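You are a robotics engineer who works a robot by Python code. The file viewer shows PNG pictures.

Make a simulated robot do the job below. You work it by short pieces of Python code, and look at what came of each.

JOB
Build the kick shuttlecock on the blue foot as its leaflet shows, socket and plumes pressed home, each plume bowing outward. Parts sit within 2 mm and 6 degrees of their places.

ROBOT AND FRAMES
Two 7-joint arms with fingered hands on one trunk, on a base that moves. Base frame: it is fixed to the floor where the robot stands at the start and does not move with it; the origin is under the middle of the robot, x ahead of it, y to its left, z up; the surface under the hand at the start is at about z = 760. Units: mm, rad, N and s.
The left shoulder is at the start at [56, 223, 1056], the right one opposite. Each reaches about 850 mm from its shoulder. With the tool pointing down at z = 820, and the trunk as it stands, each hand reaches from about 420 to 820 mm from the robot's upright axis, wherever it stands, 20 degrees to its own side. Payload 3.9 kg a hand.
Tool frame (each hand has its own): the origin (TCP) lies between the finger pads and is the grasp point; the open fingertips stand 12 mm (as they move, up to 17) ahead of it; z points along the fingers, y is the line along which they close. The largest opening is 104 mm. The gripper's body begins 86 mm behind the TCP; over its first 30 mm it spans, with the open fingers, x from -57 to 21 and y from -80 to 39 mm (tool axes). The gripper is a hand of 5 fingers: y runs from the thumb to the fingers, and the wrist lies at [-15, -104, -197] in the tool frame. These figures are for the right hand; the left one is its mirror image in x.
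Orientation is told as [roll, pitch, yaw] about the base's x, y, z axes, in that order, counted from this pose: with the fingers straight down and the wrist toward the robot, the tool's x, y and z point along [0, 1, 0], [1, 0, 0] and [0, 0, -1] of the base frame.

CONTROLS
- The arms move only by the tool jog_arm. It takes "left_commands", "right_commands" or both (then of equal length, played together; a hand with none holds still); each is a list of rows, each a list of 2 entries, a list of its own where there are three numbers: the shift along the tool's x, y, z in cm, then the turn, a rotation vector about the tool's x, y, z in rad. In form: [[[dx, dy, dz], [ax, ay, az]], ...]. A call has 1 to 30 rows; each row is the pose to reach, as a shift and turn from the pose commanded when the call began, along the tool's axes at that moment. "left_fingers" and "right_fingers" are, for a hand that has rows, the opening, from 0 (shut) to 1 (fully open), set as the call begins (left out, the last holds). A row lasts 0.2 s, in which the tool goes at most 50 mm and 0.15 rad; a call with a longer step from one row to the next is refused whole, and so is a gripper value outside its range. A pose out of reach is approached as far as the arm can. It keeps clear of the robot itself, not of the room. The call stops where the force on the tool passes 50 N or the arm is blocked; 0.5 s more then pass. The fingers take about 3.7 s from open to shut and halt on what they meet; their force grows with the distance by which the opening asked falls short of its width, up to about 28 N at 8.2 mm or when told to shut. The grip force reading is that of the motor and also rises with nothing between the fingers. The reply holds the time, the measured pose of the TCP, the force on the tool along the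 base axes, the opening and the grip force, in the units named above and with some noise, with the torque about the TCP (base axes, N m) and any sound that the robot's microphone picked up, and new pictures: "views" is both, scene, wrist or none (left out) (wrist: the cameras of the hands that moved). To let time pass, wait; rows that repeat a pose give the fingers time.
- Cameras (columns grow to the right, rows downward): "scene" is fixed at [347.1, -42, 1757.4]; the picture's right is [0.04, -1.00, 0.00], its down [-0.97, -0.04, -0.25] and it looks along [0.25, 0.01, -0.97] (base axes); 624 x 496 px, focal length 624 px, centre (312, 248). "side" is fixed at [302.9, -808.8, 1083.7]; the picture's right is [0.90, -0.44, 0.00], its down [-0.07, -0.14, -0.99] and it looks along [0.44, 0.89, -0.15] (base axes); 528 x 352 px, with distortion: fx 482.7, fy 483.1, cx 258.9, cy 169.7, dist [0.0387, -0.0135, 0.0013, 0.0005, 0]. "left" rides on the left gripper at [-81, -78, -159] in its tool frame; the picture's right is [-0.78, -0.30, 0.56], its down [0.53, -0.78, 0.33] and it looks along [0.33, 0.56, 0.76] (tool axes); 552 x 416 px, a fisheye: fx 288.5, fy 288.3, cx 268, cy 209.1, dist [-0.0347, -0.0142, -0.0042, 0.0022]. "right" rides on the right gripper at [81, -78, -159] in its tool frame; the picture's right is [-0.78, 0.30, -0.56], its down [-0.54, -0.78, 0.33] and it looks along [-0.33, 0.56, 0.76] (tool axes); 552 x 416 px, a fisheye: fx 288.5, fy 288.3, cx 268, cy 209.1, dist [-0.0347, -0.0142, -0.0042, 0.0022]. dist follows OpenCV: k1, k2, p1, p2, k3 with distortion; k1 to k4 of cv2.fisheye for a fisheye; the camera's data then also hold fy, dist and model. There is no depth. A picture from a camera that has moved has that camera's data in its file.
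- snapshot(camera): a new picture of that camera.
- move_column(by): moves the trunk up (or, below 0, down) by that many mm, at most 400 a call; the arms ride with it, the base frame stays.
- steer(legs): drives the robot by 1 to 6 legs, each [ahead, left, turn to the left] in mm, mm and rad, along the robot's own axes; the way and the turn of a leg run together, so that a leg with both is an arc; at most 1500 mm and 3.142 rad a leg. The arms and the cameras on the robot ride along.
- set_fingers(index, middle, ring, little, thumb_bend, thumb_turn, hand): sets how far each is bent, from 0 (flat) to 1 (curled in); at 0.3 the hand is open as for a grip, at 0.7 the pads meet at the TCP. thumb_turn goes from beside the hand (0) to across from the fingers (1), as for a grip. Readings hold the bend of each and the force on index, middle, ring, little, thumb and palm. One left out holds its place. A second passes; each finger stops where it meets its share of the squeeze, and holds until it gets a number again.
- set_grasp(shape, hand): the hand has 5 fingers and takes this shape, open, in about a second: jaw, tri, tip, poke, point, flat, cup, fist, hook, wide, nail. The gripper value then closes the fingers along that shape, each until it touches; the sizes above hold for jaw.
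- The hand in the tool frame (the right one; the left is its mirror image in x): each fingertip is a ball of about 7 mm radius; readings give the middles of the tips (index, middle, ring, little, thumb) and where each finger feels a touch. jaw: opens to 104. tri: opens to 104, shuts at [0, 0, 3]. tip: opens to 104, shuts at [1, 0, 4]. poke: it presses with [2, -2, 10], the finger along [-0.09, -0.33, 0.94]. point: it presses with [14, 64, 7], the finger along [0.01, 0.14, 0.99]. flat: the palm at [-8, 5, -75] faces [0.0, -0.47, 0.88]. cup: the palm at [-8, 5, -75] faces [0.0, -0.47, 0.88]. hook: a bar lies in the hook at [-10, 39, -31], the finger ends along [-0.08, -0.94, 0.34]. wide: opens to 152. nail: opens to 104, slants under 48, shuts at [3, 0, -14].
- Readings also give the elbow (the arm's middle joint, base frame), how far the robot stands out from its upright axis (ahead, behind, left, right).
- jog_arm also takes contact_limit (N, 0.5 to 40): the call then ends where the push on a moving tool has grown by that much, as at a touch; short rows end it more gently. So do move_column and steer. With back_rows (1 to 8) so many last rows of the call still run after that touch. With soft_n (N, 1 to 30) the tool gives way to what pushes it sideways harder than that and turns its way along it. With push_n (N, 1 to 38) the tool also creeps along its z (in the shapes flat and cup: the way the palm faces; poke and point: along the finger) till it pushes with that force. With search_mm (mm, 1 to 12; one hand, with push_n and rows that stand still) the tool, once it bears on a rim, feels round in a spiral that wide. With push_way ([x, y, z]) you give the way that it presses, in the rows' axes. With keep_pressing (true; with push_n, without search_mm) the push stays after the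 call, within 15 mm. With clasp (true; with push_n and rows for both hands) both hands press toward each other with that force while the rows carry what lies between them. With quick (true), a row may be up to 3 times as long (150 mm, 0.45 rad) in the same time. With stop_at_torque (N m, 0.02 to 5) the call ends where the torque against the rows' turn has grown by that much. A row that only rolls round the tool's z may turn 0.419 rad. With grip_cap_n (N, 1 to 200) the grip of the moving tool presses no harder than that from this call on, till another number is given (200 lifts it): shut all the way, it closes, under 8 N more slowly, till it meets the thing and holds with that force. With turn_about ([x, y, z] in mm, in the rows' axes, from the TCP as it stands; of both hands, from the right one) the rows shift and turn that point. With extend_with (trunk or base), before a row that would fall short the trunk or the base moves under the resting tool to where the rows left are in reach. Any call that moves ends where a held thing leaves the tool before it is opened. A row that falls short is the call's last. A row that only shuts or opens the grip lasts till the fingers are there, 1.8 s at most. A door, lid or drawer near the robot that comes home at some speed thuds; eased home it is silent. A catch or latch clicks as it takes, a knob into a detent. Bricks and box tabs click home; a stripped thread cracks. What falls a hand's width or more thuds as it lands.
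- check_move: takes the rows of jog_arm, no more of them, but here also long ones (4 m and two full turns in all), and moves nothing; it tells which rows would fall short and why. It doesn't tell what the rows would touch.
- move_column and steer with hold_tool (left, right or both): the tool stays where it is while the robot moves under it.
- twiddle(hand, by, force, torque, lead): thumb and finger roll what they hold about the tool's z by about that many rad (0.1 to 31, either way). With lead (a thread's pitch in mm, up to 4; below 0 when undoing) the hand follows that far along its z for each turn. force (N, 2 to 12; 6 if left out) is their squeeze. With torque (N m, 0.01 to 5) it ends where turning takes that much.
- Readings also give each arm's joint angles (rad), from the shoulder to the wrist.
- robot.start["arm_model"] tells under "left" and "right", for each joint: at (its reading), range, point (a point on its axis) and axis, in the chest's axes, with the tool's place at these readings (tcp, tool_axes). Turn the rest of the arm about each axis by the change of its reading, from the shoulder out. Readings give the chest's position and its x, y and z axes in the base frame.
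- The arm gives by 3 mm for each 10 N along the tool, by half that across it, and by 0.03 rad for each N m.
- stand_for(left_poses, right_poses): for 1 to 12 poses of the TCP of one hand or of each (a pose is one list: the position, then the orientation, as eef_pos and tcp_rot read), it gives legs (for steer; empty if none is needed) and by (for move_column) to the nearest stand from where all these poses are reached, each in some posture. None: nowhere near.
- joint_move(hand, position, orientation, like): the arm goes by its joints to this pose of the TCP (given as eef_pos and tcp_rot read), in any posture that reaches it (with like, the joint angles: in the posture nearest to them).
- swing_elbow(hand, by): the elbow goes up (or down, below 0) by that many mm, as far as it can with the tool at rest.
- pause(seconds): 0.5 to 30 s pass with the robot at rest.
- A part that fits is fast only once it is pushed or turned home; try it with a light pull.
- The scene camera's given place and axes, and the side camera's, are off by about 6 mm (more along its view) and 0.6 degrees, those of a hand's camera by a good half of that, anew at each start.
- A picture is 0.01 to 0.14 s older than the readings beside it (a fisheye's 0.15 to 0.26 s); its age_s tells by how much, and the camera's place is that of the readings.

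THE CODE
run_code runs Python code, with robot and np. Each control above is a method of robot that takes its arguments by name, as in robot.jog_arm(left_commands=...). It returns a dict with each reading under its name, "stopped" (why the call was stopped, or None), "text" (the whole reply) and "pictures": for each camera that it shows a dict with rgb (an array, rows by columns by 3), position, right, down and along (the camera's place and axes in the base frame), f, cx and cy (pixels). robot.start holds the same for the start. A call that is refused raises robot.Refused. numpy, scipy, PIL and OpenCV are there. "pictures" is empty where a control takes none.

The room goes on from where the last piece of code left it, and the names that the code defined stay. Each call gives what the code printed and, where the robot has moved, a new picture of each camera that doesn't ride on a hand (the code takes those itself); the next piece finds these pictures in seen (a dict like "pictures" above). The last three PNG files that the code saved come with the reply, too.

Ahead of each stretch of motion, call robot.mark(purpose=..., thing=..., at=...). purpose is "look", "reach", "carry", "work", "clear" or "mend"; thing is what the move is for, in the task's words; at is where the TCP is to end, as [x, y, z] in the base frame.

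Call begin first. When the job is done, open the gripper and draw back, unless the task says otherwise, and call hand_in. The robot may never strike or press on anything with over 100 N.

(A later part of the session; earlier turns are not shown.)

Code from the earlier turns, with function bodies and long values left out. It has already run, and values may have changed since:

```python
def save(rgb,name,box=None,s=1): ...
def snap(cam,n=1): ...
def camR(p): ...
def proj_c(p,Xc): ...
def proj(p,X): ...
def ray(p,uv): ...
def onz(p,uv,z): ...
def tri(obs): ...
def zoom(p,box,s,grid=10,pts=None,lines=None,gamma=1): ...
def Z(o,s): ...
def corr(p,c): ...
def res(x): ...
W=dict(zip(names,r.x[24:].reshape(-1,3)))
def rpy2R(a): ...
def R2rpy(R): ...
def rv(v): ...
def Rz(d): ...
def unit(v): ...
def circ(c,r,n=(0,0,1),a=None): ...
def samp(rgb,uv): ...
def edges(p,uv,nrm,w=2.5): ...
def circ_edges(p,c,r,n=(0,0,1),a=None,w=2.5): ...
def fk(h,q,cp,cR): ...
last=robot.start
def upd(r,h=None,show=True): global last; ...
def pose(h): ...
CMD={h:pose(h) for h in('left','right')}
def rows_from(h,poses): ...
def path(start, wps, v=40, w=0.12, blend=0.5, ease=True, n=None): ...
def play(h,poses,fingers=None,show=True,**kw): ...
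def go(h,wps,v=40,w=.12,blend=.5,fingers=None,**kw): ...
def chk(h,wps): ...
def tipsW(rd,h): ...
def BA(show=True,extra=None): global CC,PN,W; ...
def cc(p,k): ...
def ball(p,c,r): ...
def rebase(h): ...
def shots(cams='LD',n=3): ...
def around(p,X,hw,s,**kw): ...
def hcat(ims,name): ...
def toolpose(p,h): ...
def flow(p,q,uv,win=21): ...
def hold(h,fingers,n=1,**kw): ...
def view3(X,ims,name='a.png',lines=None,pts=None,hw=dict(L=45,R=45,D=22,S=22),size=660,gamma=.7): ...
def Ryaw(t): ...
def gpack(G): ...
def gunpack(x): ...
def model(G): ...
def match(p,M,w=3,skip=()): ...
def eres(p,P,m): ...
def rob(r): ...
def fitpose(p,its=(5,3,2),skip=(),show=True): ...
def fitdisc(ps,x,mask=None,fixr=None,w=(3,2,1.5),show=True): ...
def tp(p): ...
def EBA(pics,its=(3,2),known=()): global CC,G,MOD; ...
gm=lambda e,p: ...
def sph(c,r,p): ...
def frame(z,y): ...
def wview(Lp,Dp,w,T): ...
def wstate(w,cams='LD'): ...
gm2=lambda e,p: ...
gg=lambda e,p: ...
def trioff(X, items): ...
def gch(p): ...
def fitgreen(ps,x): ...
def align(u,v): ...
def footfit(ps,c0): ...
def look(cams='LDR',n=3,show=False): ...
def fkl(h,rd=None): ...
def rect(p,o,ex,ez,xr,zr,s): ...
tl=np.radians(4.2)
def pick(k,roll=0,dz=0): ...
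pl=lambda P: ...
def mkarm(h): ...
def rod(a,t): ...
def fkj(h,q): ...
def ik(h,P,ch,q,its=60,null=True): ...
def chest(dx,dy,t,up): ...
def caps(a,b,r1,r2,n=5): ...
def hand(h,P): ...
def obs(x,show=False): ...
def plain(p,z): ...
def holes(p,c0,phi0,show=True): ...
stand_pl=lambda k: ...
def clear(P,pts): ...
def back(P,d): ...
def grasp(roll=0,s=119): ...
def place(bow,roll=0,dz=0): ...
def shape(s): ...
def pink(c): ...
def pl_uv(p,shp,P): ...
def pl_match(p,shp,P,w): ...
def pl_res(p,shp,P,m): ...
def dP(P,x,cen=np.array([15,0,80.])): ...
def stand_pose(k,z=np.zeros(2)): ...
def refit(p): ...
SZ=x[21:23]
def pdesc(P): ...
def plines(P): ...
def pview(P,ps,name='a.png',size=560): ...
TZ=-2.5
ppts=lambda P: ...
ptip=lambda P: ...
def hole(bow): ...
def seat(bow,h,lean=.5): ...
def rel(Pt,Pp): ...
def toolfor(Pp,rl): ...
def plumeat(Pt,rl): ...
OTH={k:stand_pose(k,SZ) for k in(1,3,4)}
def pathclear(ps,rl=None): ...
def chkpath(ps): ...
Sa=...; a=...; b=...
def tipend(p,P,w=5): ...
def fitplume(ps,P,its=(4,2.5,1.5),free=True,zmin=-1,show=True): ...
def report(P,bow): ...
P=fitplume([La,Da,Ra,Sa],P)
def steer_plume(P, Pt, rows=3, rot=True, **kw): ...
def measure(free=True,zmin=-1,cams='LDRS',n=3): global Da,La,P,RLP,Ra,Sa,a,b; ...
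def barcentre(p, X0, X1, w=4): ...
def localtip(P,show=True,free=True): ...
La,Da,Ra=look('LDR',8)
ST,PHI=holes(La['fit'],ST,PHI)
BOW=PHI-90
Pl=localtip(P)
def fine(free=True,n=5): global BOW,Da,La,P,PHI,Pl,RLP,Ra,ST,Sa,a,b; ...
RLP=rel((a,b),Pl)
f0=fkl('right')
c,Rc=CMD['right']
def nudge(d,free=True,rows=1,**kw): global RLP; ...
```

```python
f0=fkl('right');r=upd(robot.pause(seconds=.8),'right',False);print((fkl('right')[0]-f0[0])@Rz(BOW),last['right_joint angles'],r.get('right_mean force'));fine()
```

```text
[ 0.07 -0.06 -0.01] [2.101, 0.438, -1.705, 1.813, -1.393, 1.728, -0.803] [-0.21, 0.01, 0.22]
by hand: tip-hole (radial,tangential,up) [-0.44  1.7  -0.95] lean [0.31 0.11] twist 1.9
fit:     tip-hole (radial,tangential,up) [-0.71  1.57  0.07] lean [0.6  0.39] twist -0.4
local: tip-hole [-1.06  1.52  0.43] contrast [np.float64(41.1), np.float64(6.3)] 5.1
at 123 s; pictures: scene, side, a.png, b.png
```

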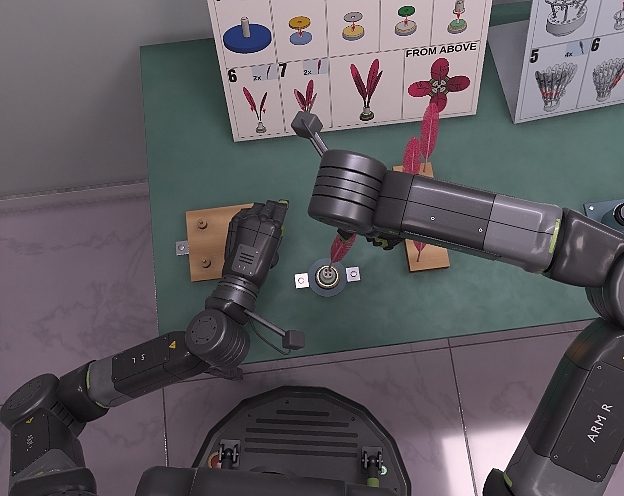

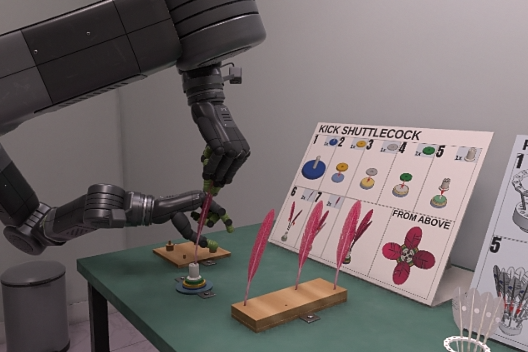

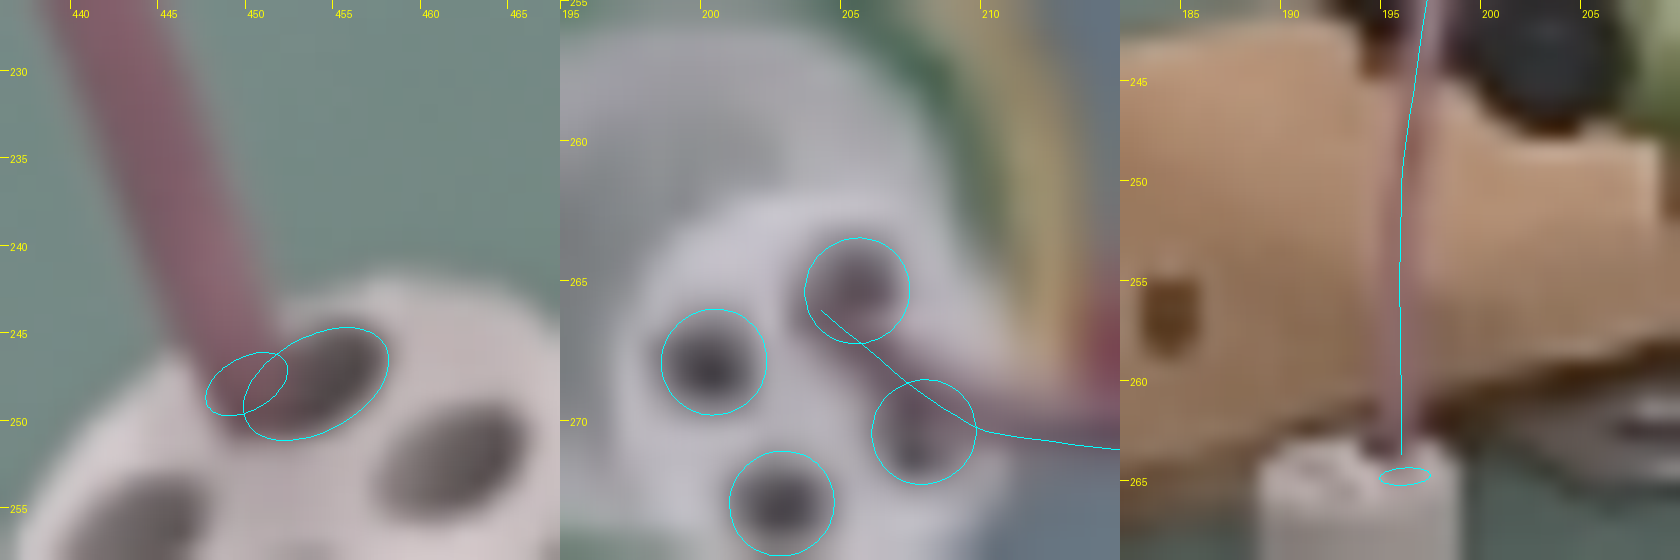

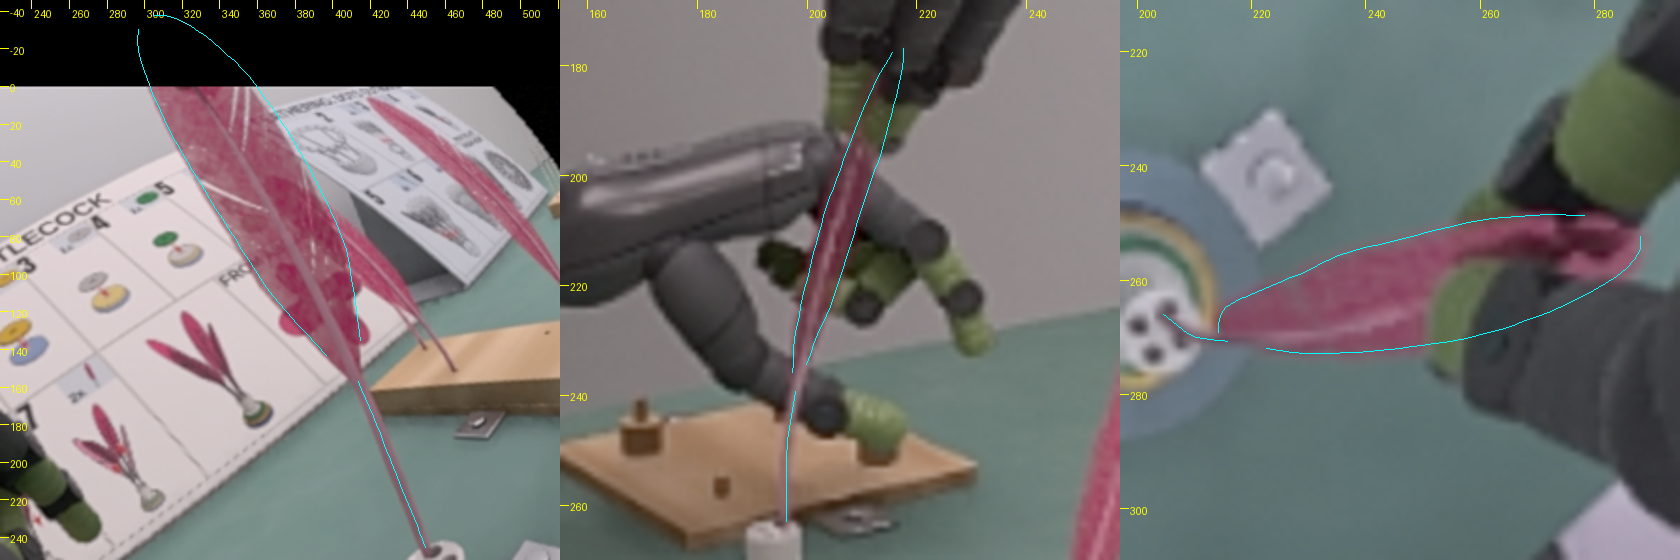

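```python
fine()
```

```text
by hand: tip-hole (radial,tangential,up) [-0.43  1.7  -0.93] lean [0.31 0.11] twist 1.9
fit:     tip-hole (radial,tangential,up) [-0.78  1.58 -0.37] lean [0.62 0.27] twist 0.3
local: tip-hole [-1.05  1.55 -0.12] contrast [np.float64(41.2), np.float64(6.3)] 5.6
at 123 s; pictures: a.png, b.png
```

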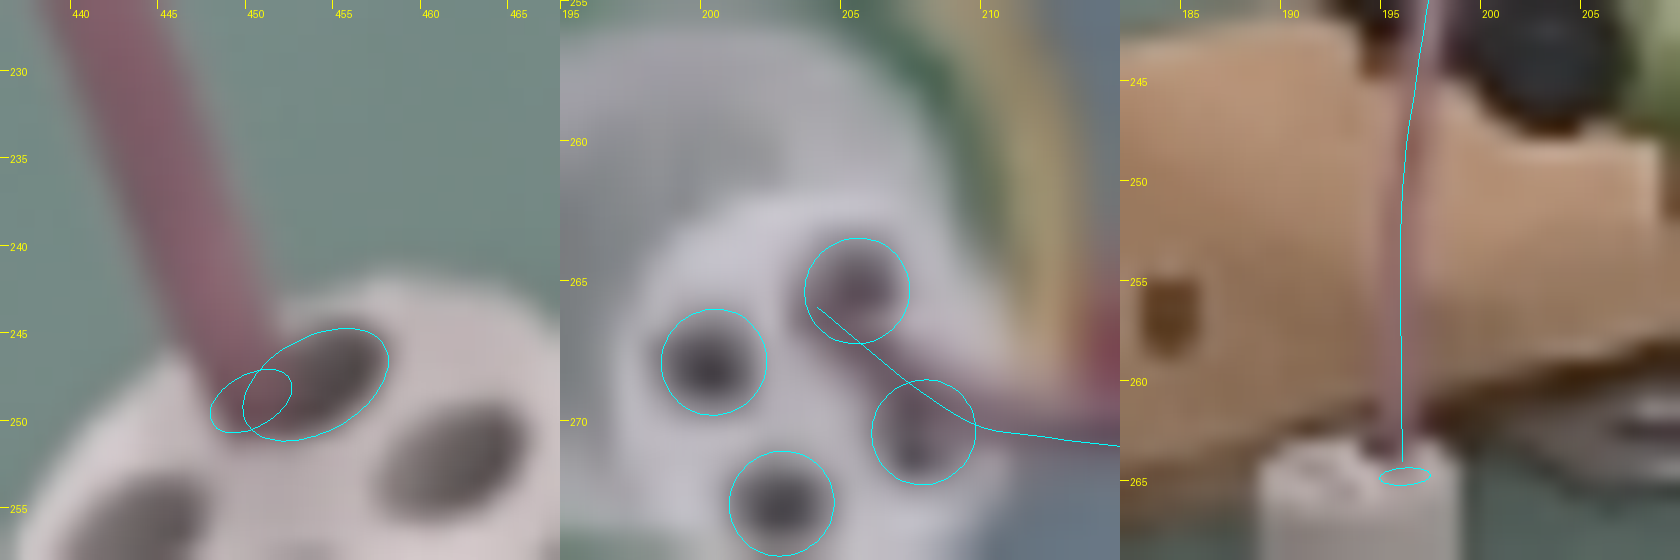

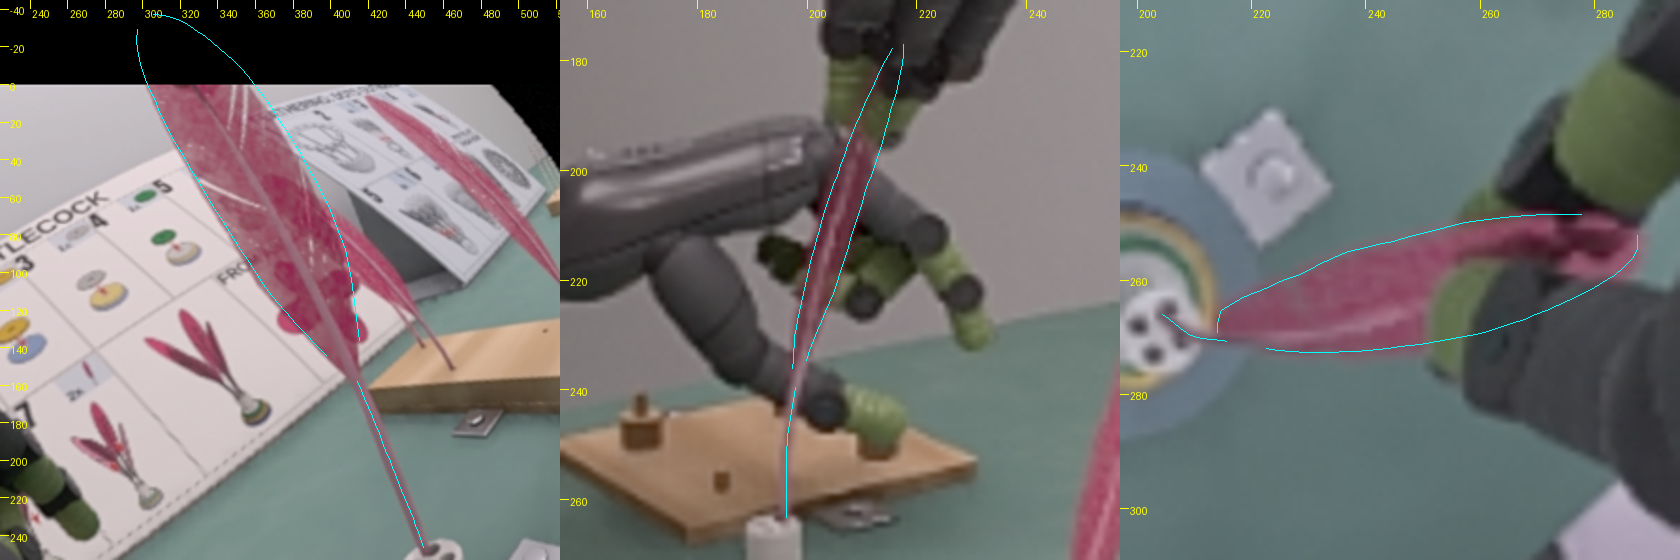

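```python
def nudge(d,free=True,rows=1,settle=.6,**kw):
    global RLP
    RLP=rel((a,b),Pl);f0=fkl('right');c,Rc=CMD['right']
    r=play('right',[(c+Rz(BOW)@np.array(d,float)*(i+1)/rows,Rc) for i in range(rows)],show=False,**kw)
    print('stopped',r['stopped'],'F',r['right_ft_force'],'heard',r.get('heard'))
    if settle:
        r2=robot.pause(seconds=settle);upd(r2,'right',False);print('after pause F',r2['right_ft_force'],'heard',r2.get('heard'))
    print('fk moved',(fkl('right')[0]-f0[0])@Rz(BOW),last['right_joint angles'])
    fine(free);return r
robot.mark(purpose='carry',thing='plume',at=[float(x) for x in CMD['right'][0]+Rz(BOW)@[1.2,-1.55,-14]])
r=nudge([1.2,-1.55,0])
```

```text
stopped None F [-0.2, -1.3, -0.1] heard None
after pause F [0.2, -0.8, 0.9] heard None
fk moved [ 2.11 -1.68 -0.55] [2.101, 0.445, -1.707, 1.817, -1.395, 1.728, -0.805]
by hand: tip-hole (radial,tangential,up) [0.31 0.29 0.  ] lean [0.55 0.29] twist 0.3
fit:     tip-hole (radial,tangential,up) [ 0.77  0.32 -0.63] lean [0.43 0.3 ] twist 0.1
local: tip-hole [ 0.27  0.19 -0.2 ] contrast [np.float64(42.2), np.float64(5.8)] 8.4
at 124 s; pictures: scene, side, a.png, b.png
```

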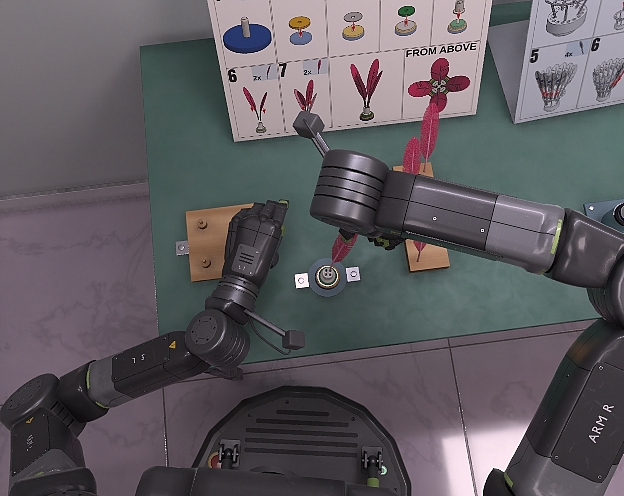

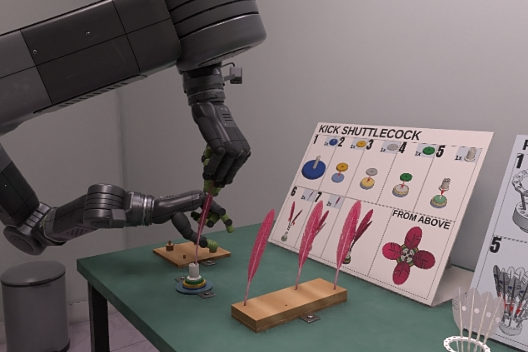

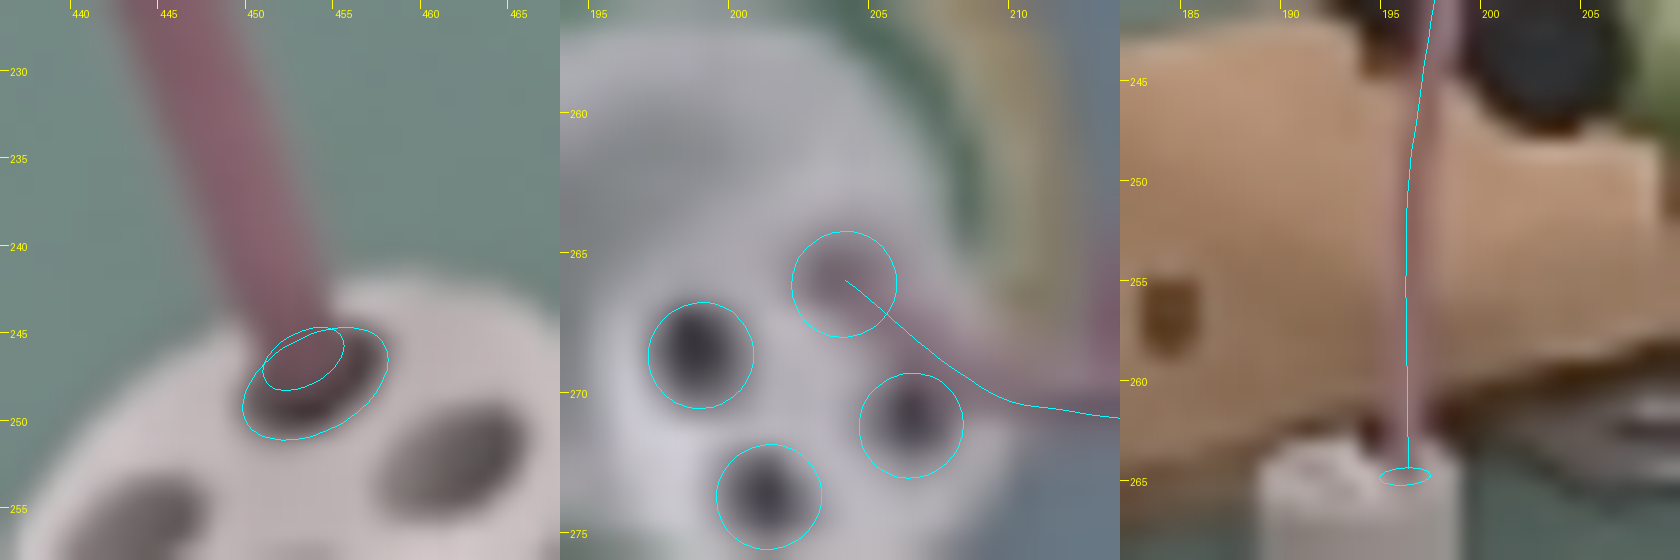

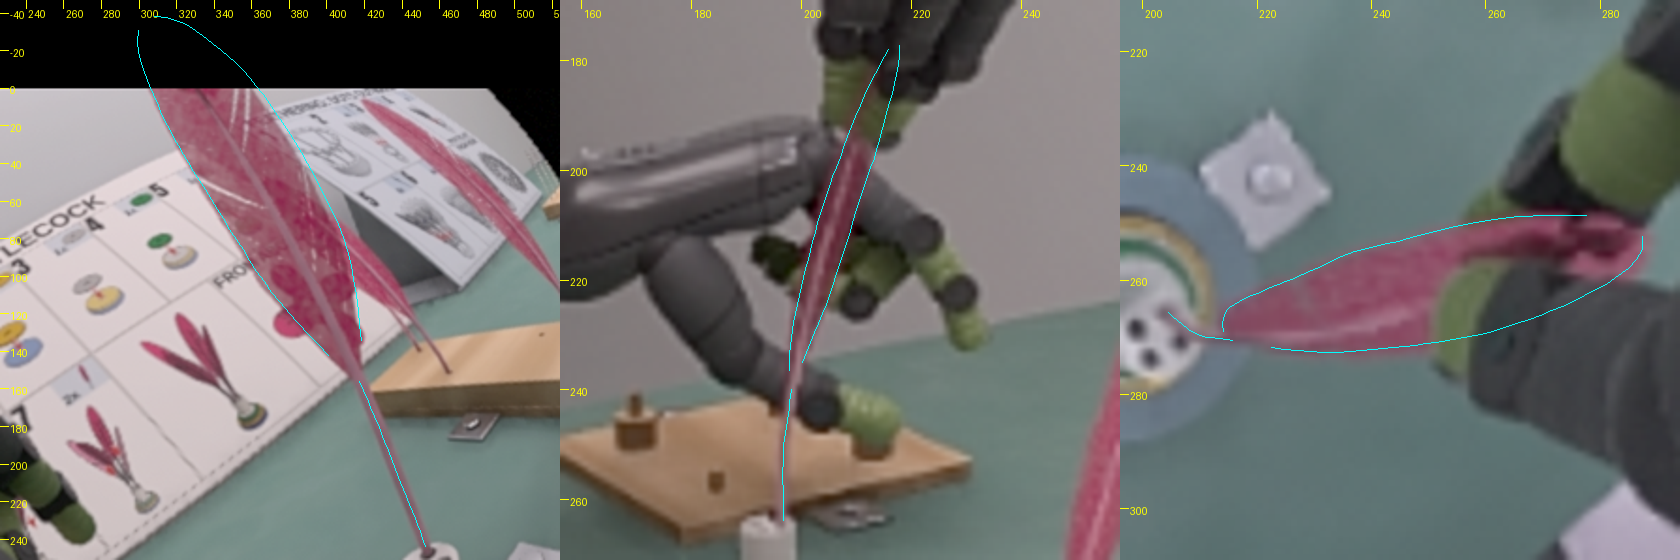

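```python
r=nudge([-.05,-.15,-6],free=False,rows=5,contact_limit=2.5,settle=.5)
print(r['text'])
```

```text
stopped None F [0.3, 0.2, 0.3] heard None
after pause F [-0.1, -0.8, 0.6] heard None
fk moved [-0.3  -0.39 -5.22] [2.093, 0.447, -1.712, 1.826, -1.405, 1.719, -0.799]
by hand: tip-hole (radial,tangential,up) [ 0.05 -0.48 -6.51] lean [0.47 0.32] twist 0.1
fit:     tip-hole (radial,tangential,up) [ 0.58 -0.21 -6.93] lean [0.45 0.3 ] twist 0.5
local: tip-hole [ 0.4  -0.23 -6.93] contrast [np.float64(41.2), np.float64(6.1)] 2.2
clock: 125.5
left_eef_pos: [634.3, 26.6, 821.0]
left_tcp_rot: [-0.072, -0.782, -0.216]
left_ft_force: [-0.4, -0.6, -0.1]
left_ft_torque: [0.01, 0.01, 0.01]
left_grip_width: 27.1
left_grasp_force: 0.1
left_shape: tip
left_bend: [0.58, 0.93, 0.95, 0.96, 0.59, 1.0]
left_finger forces: [0.1, 0.0, 0.0, 0.1, 0.1, 0.1]
left_fingertips: [[-0.1, 20.8, 4.6], [8.1, -3.7, -48.1], [25.2, -7.5, -54.5], [36.0, -7.7, -61.8], [0.7, -21.7, 3.2]]
left_joint angles: [0.565, 0.527, -0.976, 2.215, -0.489, -1.038, 1.108]
left_elbow: [318.9, 366.9, 796.9]
right_eef_pos: [580.8, -78.5, 930.0]
right_tcp_rot: [-0.044, 0.386, -1.026]
right_ft_force: [0.3, 0.2, 0.3]
right_ft_torque: [0.0, -0.01, -0.02]
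right_grip_width: 0.0
right_grasp_force: 7.7
right_shape: tip
right_bend: [0.69, 1.0, 1.0, 1.0, 0.7, 1.0]
right_finger forces: [7.8, 0.1, 0.0, 0.0, 7.8, 0.0]
right_fingertips: [[0.9, 3.1, 3.3], [-8.7, -3.2, -58.7], [-25.0, -4.1, -65.2], [-37.0, -5.2, -70.6], [0.1, -8.2, 2.6]]
right_touch: [[0.7, -2.5, 3.7], -, -, -, [0.9, -3.4, 3.1]]
right_joint angles: [2.093, 0.447, -1.712, 1.826, -1.403, 1.719, -0.798]
right_elbow: [474.5, -352.9, 1164.8]
right joints allow a turn about the tool's z of: [4.363, -1.92]
trunk travel left (down, up): [-181.0, 210.0]
robot x, y, heading: [133.8, -7.0, -0.001]
stands out: [525.0, 421.0, 449.0, 409.0]
chest position: [152.9, -6.8, 1065.1]
chest axes: [[0.9876, 0.0, -0.1567], [0.0, 1.0, -0.0001], [0.1567, 0.0001, 0.9876]]
at 126 s; pictures: scene, side, a.png, b.png
```

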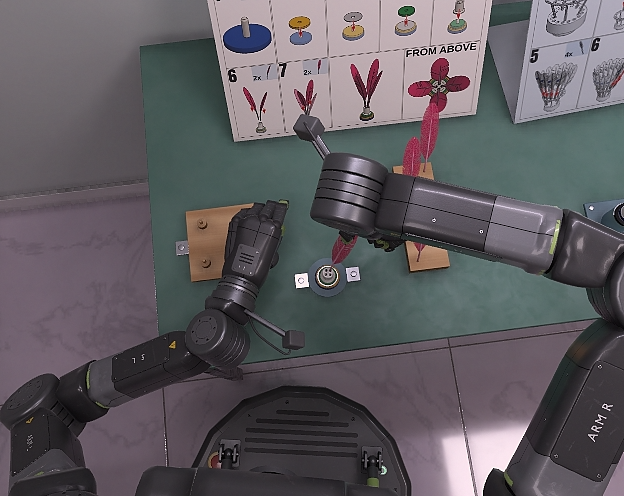

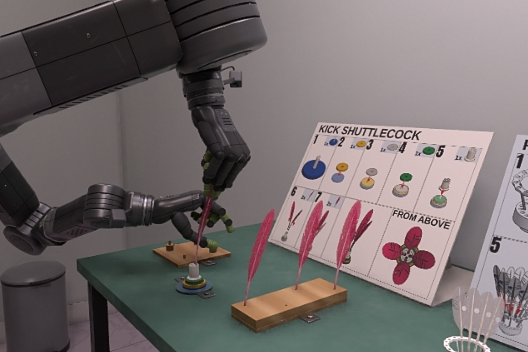

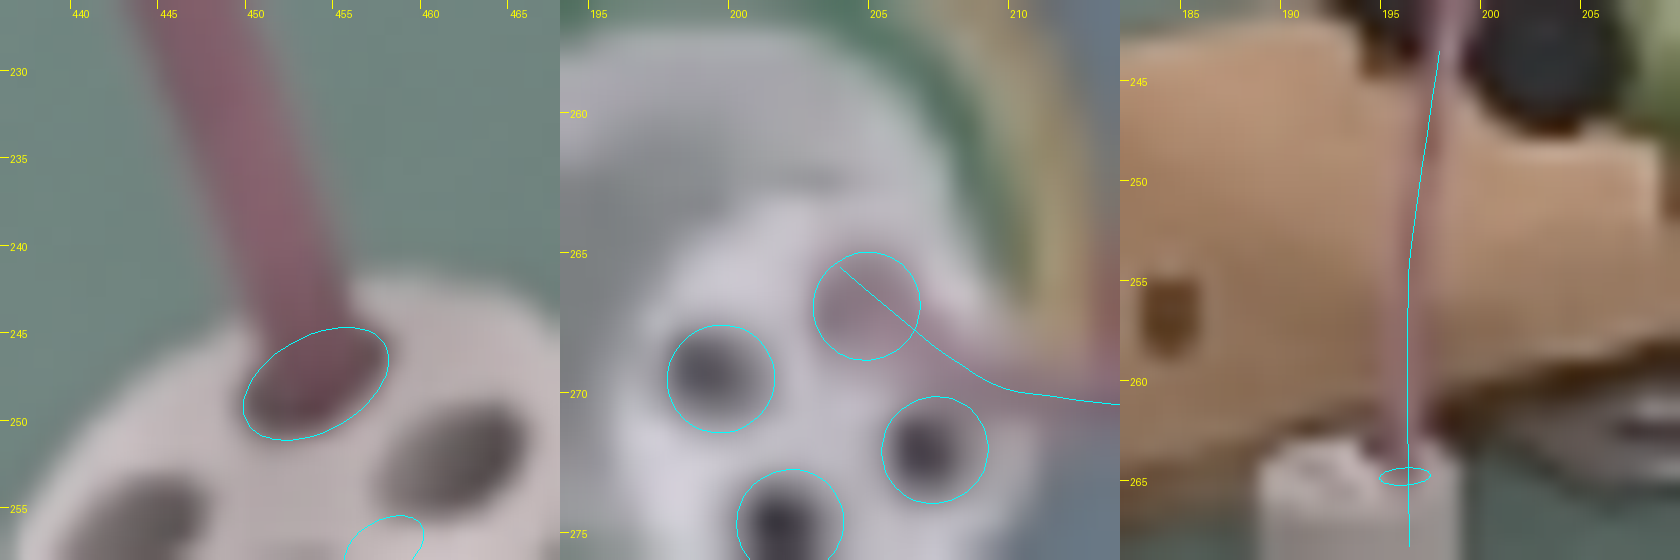

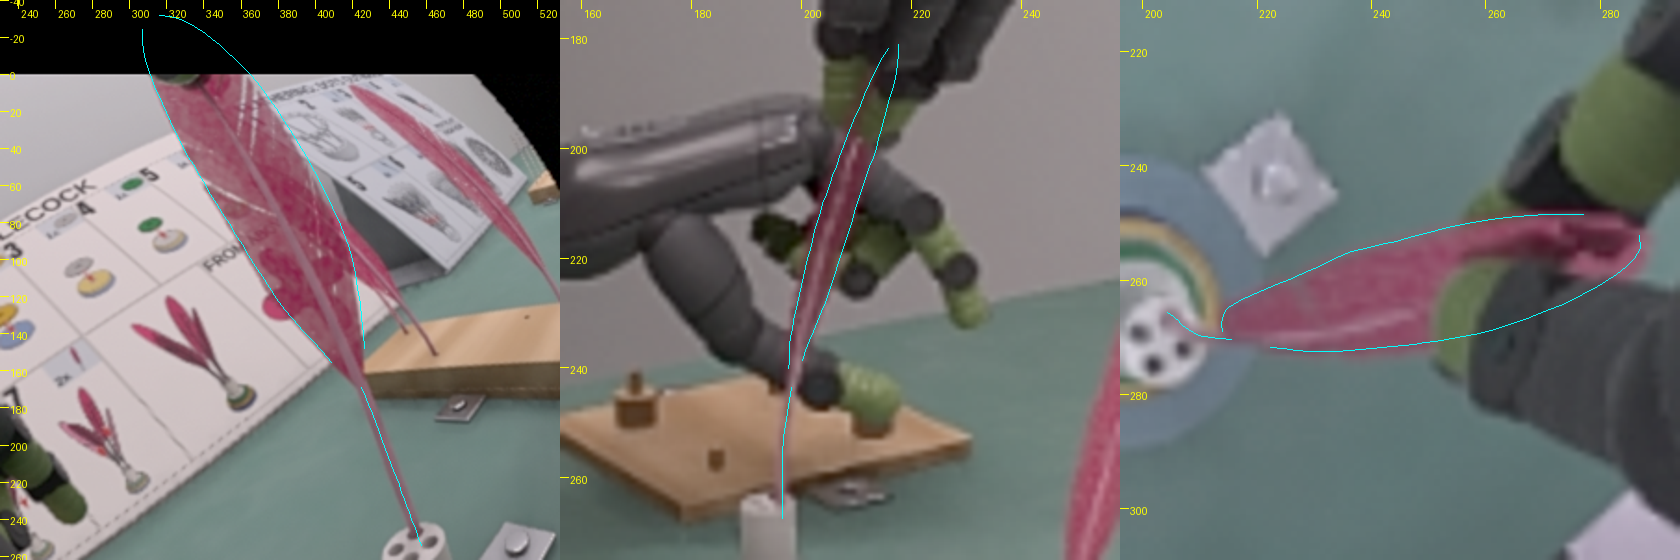

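```python
robot.mark(purpose='work',thing='plume',at=[float(x) for x in CMD['right'][0]+[0,0,-9]])
C0=CMD['right'];print(C0[0])
r=nudge([-.2,.1,-11],free=False,rows=11,contact_limit=4,settle=.5)
print(r['right_eef_pos'],r['right_ft_force'],r['right_ft_torque'],r['right_finger forces'],last['right_eef_pos'])
```

```text
[579.18 -78.75 928.03]
stopped stopped in row 11 (right hand): the force on the tool changed by as much as was asked; the commanded pose now lies on the row's line, as far along as the tool got F [0.0, 0.3, 2.2] heard snap
after pause F [0.1, -0.6, 0.6] heard None
fk moved [-0.7  -0.21 -7.37] [2.079, 0.447, -1.717, 1.833, -1.417, 1.71, -0.791]
by hand: tip-hole (radial,tangential,up) [  1.33  -0.1  -14.48] lean [0.41 0.21] twist 0.5
fit:     tip-hole (radial,tangential,up) [  0.72  -0.18 -13.33] lean [0.76 0.57] twist -0.9
local: tip-hole [  1.01  -0.   -13.33] contrast [np.float64(42.4), np.float64(5.4)] 4.0
[581.3, -78.9, 920.9] [0.0, 0.3, 2.2] [-0.02, 0.03, 0.0] [7.3, 0.1, 0.0, 0.0, 7.6, 0.1] [579.9, -78.3, 922.8]
at 129 s; pictures: scene, side, a.png, b.png
```

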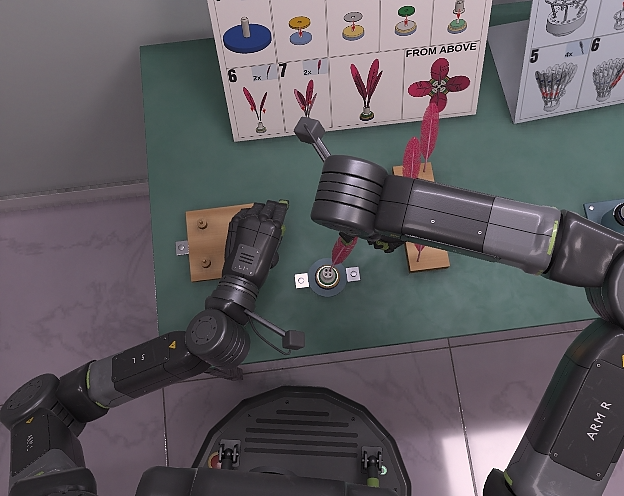

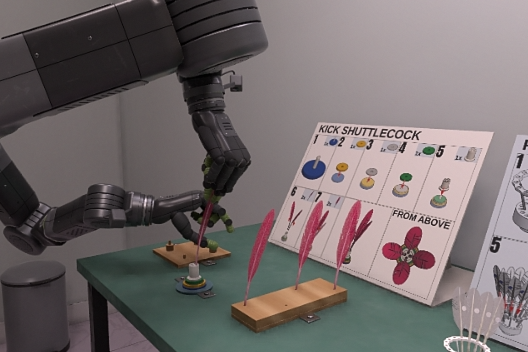

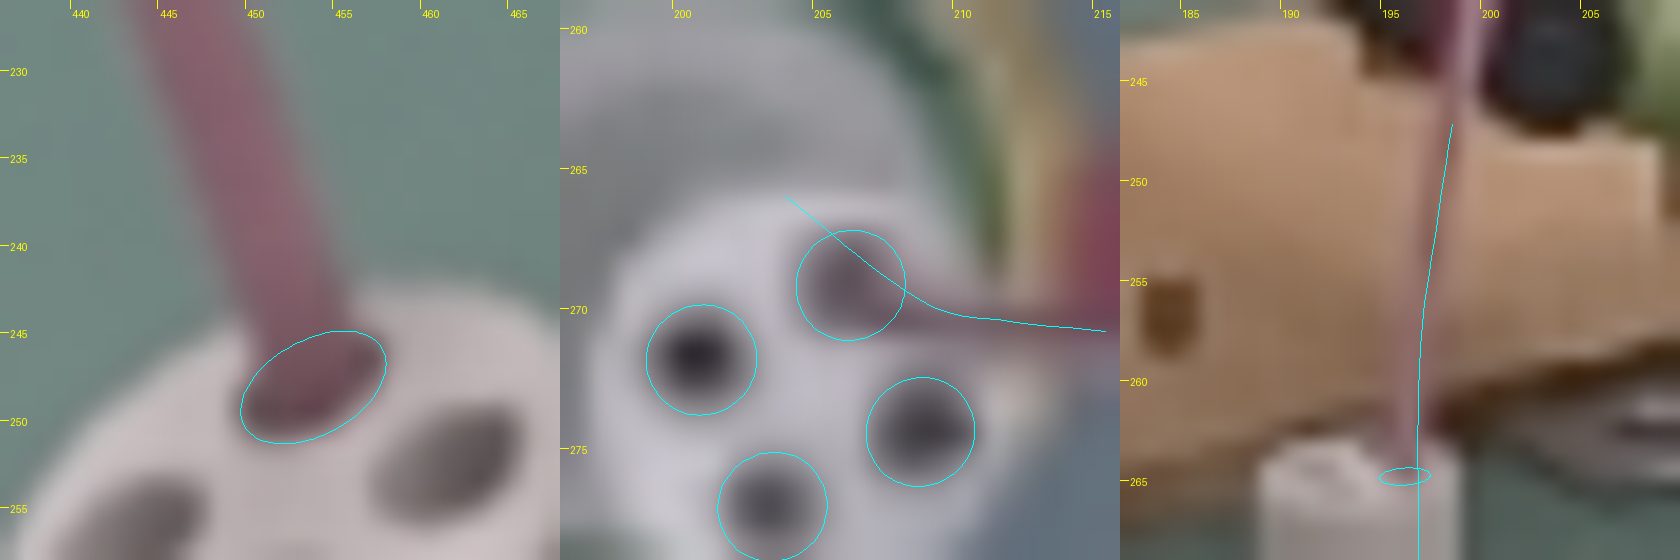

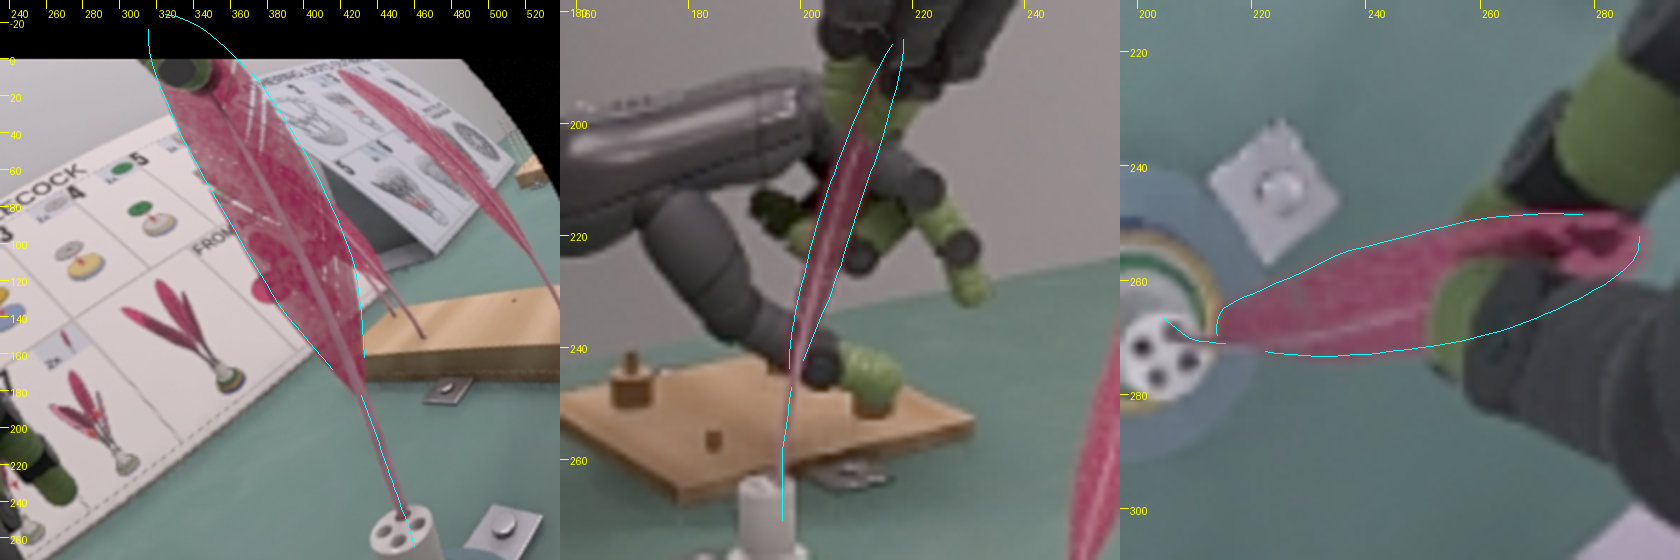

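```python
import cv2
def sockshift(p0,p1):
    # shift of the socket's lower body between two left pictures, in mm along up and sideways
    X=ST+[0,0,-16];u=proj(p0['fit'],X)[0];up=proj(p0['fit'],X+[0,0,1])[0]-u
    x0,y0=int(u[0])-36,int(u[1])-18
    A,B=[cv2.cvtColor(np.float32(p['rgb'][y0:y0+60,x0:x0+72]),cv2.COLOR_RGB2GRAY) for p in (p0,p1)]
    M=np.eye(2,3,dtype=np.float32);_,M=cv2.findTransformECC(A,B,M,cv2.MOTION_TRANSLATION,(3,100,1e-5),None,3)
    s=M[:,2];return s@up/(up@up),(s[0]*up[1]-s[1]*up[0])/(up@up)
def pullcheck(d=2.2):
    p0=look('L',3)[0];c,Rc=CMD['right']
    robot.mark(purpose='work',thing='plume',at=[float(x) for x in c+[0,0,d]])
    r=play('right',[(c+[0,0,d/2],Rc)]+[(c+[0,0,d],Rc)]*3,show=False)
    p1=look('L',3)[0];print('pull: F',r['right_ft_force'],'heard',r.get('heard'),'socket moved (up, side)',sockshift(p0,p1))
    return p0,p1,c,Rc
p0,p1,c,Rc=pullcheck()
hcat([around(p['fit'],ST+[0,0,-10],50,7,grid=10,gamma=.7) for p in (p0,p1)],'a.png')
```

```text
pull: F [-0.9, 0.1, -0.7] heard None socket moved (up, side) (np.float64(0.5265949470377115), np.float64(-0.32753279438526156))
at 130 s; pictures: scene, side, a.png
```

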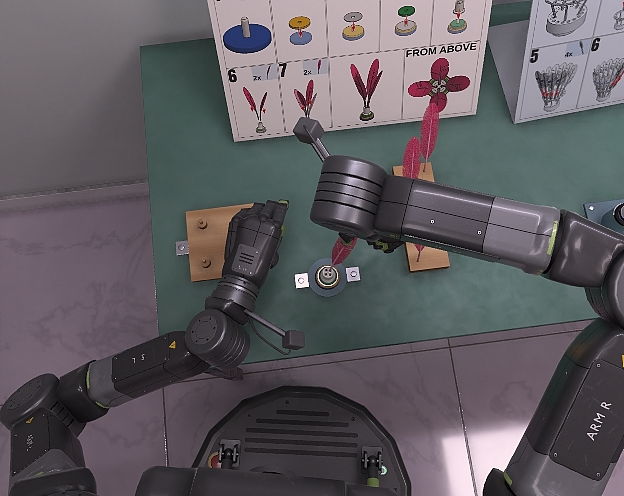

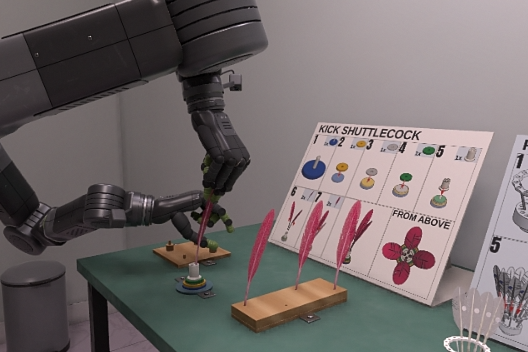

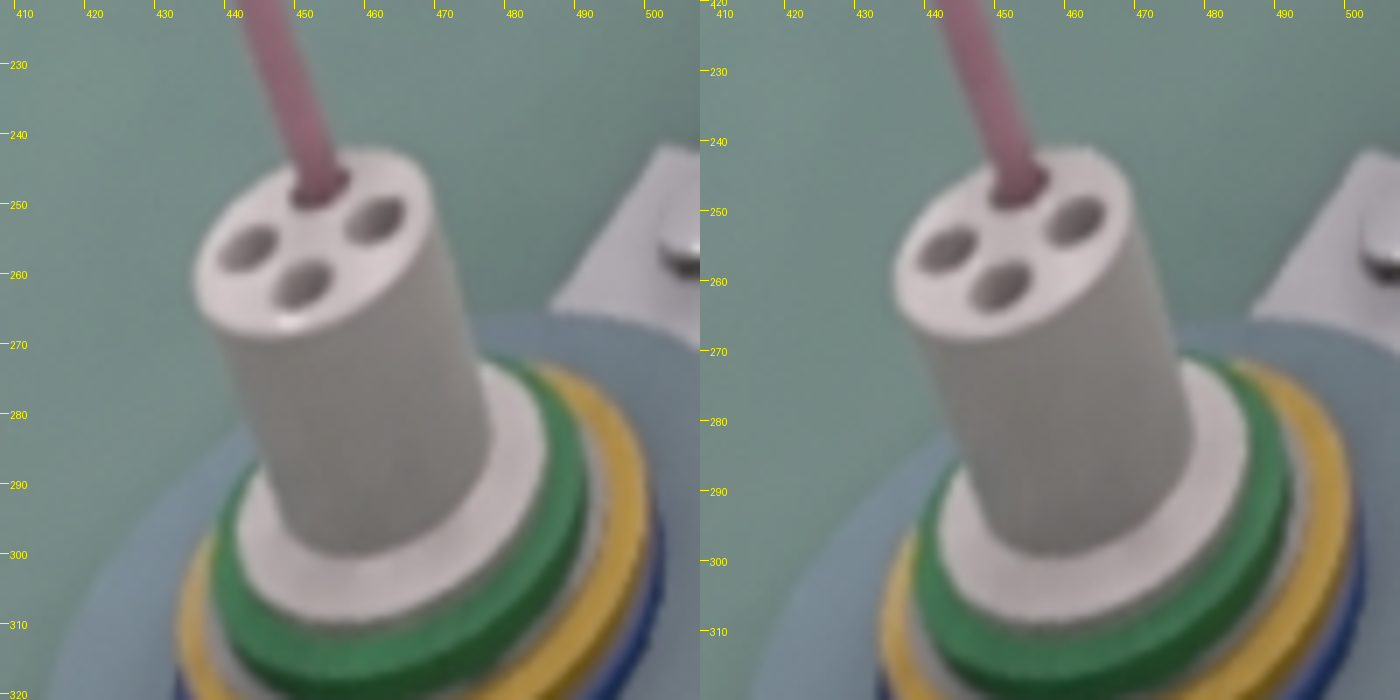

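```python
def shiftat(p0,p1,X,hw=20):
    u=proj(p0['fit'],X)[0];up=proj(p0['fit'],X+[0,0,1])[0]-u
    x0,y0=int(u[0])-hw,int(u[1])-hw
    A,B=[np.float32(p['rgb'][y0:y0+2*hw,x0:x0+2*hw]) for p in (p0,p1)];A,B=[q[...,0]-q[...,1] for q in (A,B)]
    M=np.eye(2,3,dtype=np.float32);_,M=cv2.findTransformECC(A,B,M,cv2.MOTION_TRANSLATION,(3,100,1e-5),None,3)
    s=M[:,2];return s@up/(up@up),(s[0]*up[1]-s[1]*up[0])/(up@up)
for z in (35,45,60):print(z,shiftat(p0,p1,P[0]+P[1]@[5,0,z]))
hcat([around(p['fit'],P[0]+P[1]@[15,0,70],100,4,grid=10,gamma=.7) for p in (p0,p1)],'a.png')
print(OTH.keys(),SZ,TZ,tl,W)
```

```text
35 (np.float64(0.33469985959212156), np.float64(-0.06515046710637515))
45 (np.float64(0.3112431292284201), np.float64(-0.04137285703400524))
60 (np.float64(0.19731001162867995), np.float64(0.009125532572048671))
dict_keys([1, 3, 4]) [0.39 0.03] -2.5 0.07330382858376185 {'bFL': array([654.13, 192.12, 767.39]), 'bFR': array([674.28,  74.65, 767.84]), 'bNR': array([556.5 ,  54.32, 767.22]), 'bNL': array([535.91, 172.03, 767.47]), 'yel': array([643.21,  96.5 , 783.6 ]), 'grn': array([566.62, 150.48, 784.13]), 'wsh': array([572.47,  79.38, 774.51]), 'sock': array([613.01, 152.57, 792.6 ]), 'pin': array([553.63, -47.55, 785.37]), 'foot': array([553.51, -47.54, 766.01]), 'sNL': array([ 566.49, -180.  ,  778.22]), 'sNR': array([ 577.42, -243.25,  778.69]), 'sFL': array([ 743.76, -149.5 ,  779.31]), 'sFR': array([ 754.33, -212.62,  779.29]), 'h1': array([ 583.31, -191.33,  778.73]), 'h2': array([ 638.6 , -218.35,  778.64]), 'h3': array([ 682.17, -174.17,  778.78]), 'h4': array([ 737.54, -201.39,  778.66]), 't1': array([ 637.58, -182.18,  917.42]), 't2': array([ 692.89, -209.11,  917.19]), 't3': array([ 736.08, -164.59,  917.78]), 't4': array([ 791.14, -191.72,  917.66]), 'v1':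 array([ 591.  , -190.43,  813.04]), 'v2': array([ 645.93, -217.27,  812.96]), 'v3': array([ 690.21, -172.69,  812.02]), 'v4': array([ 744.65, -200.22,  812.07]), 'lfBL': array([783.69, 121.26, 764.93]), 'lfBR': array([ 853.12, -293.3 ,  763.7 ]), 'lfTL': array([ 931.07,  144.88, 1025.24]), 'lfTR': array([1001.71, -268.3 , 1025.02])}
at 130 s; pictures: a.png
```

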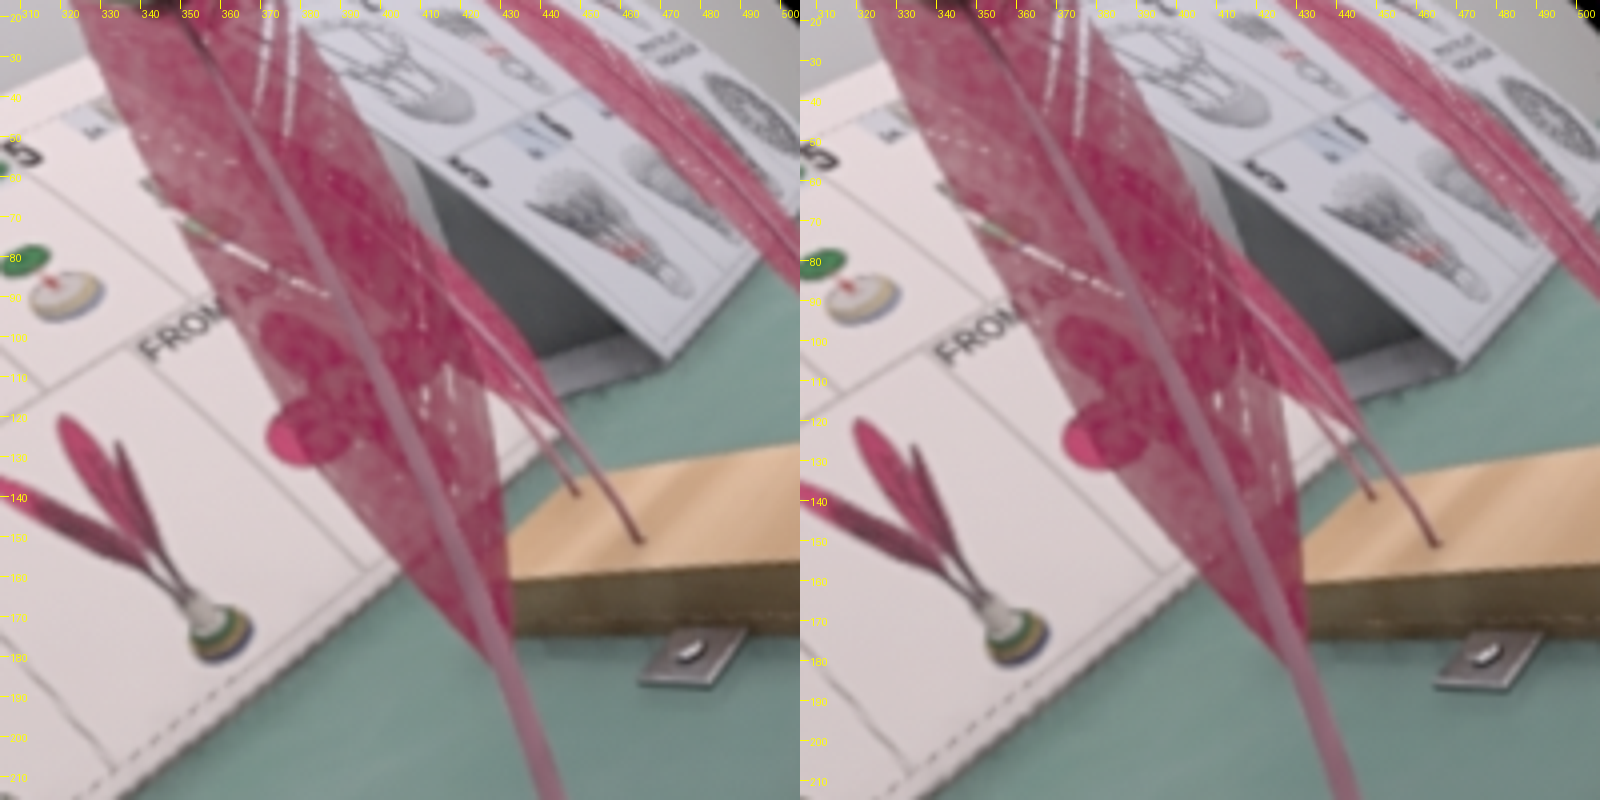

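```python
r=play('right',[(c+[0,0,3.5],Rc)]*3,show=False);p2=look('L',3)[0]
print('F',r['right_ft_force'],r.get('heard'),sockshift(p0,p2))
for z in (35,45):print(z,shiftat(p0,p2,P[0]+P[1]@[5,0,z]))
hcat([around(p['fit'],ST+[0,0,0],80,5,grid=10,gamma=.7) for p in (p0,p2)],'a.png')
```

```text
F [-1.0, -0.6, -0.1] None (np.float64(1.3790335870281296), np.float64(-0.35976868640211535))
35 (np.float64(0.8591759898930128), np.float64(-0.02244199190801887))
45 (np.float64(0.8927972154885275), np.float64(-0.046760631402529174))
at 131 s; pictures: scene, side, a.png
```

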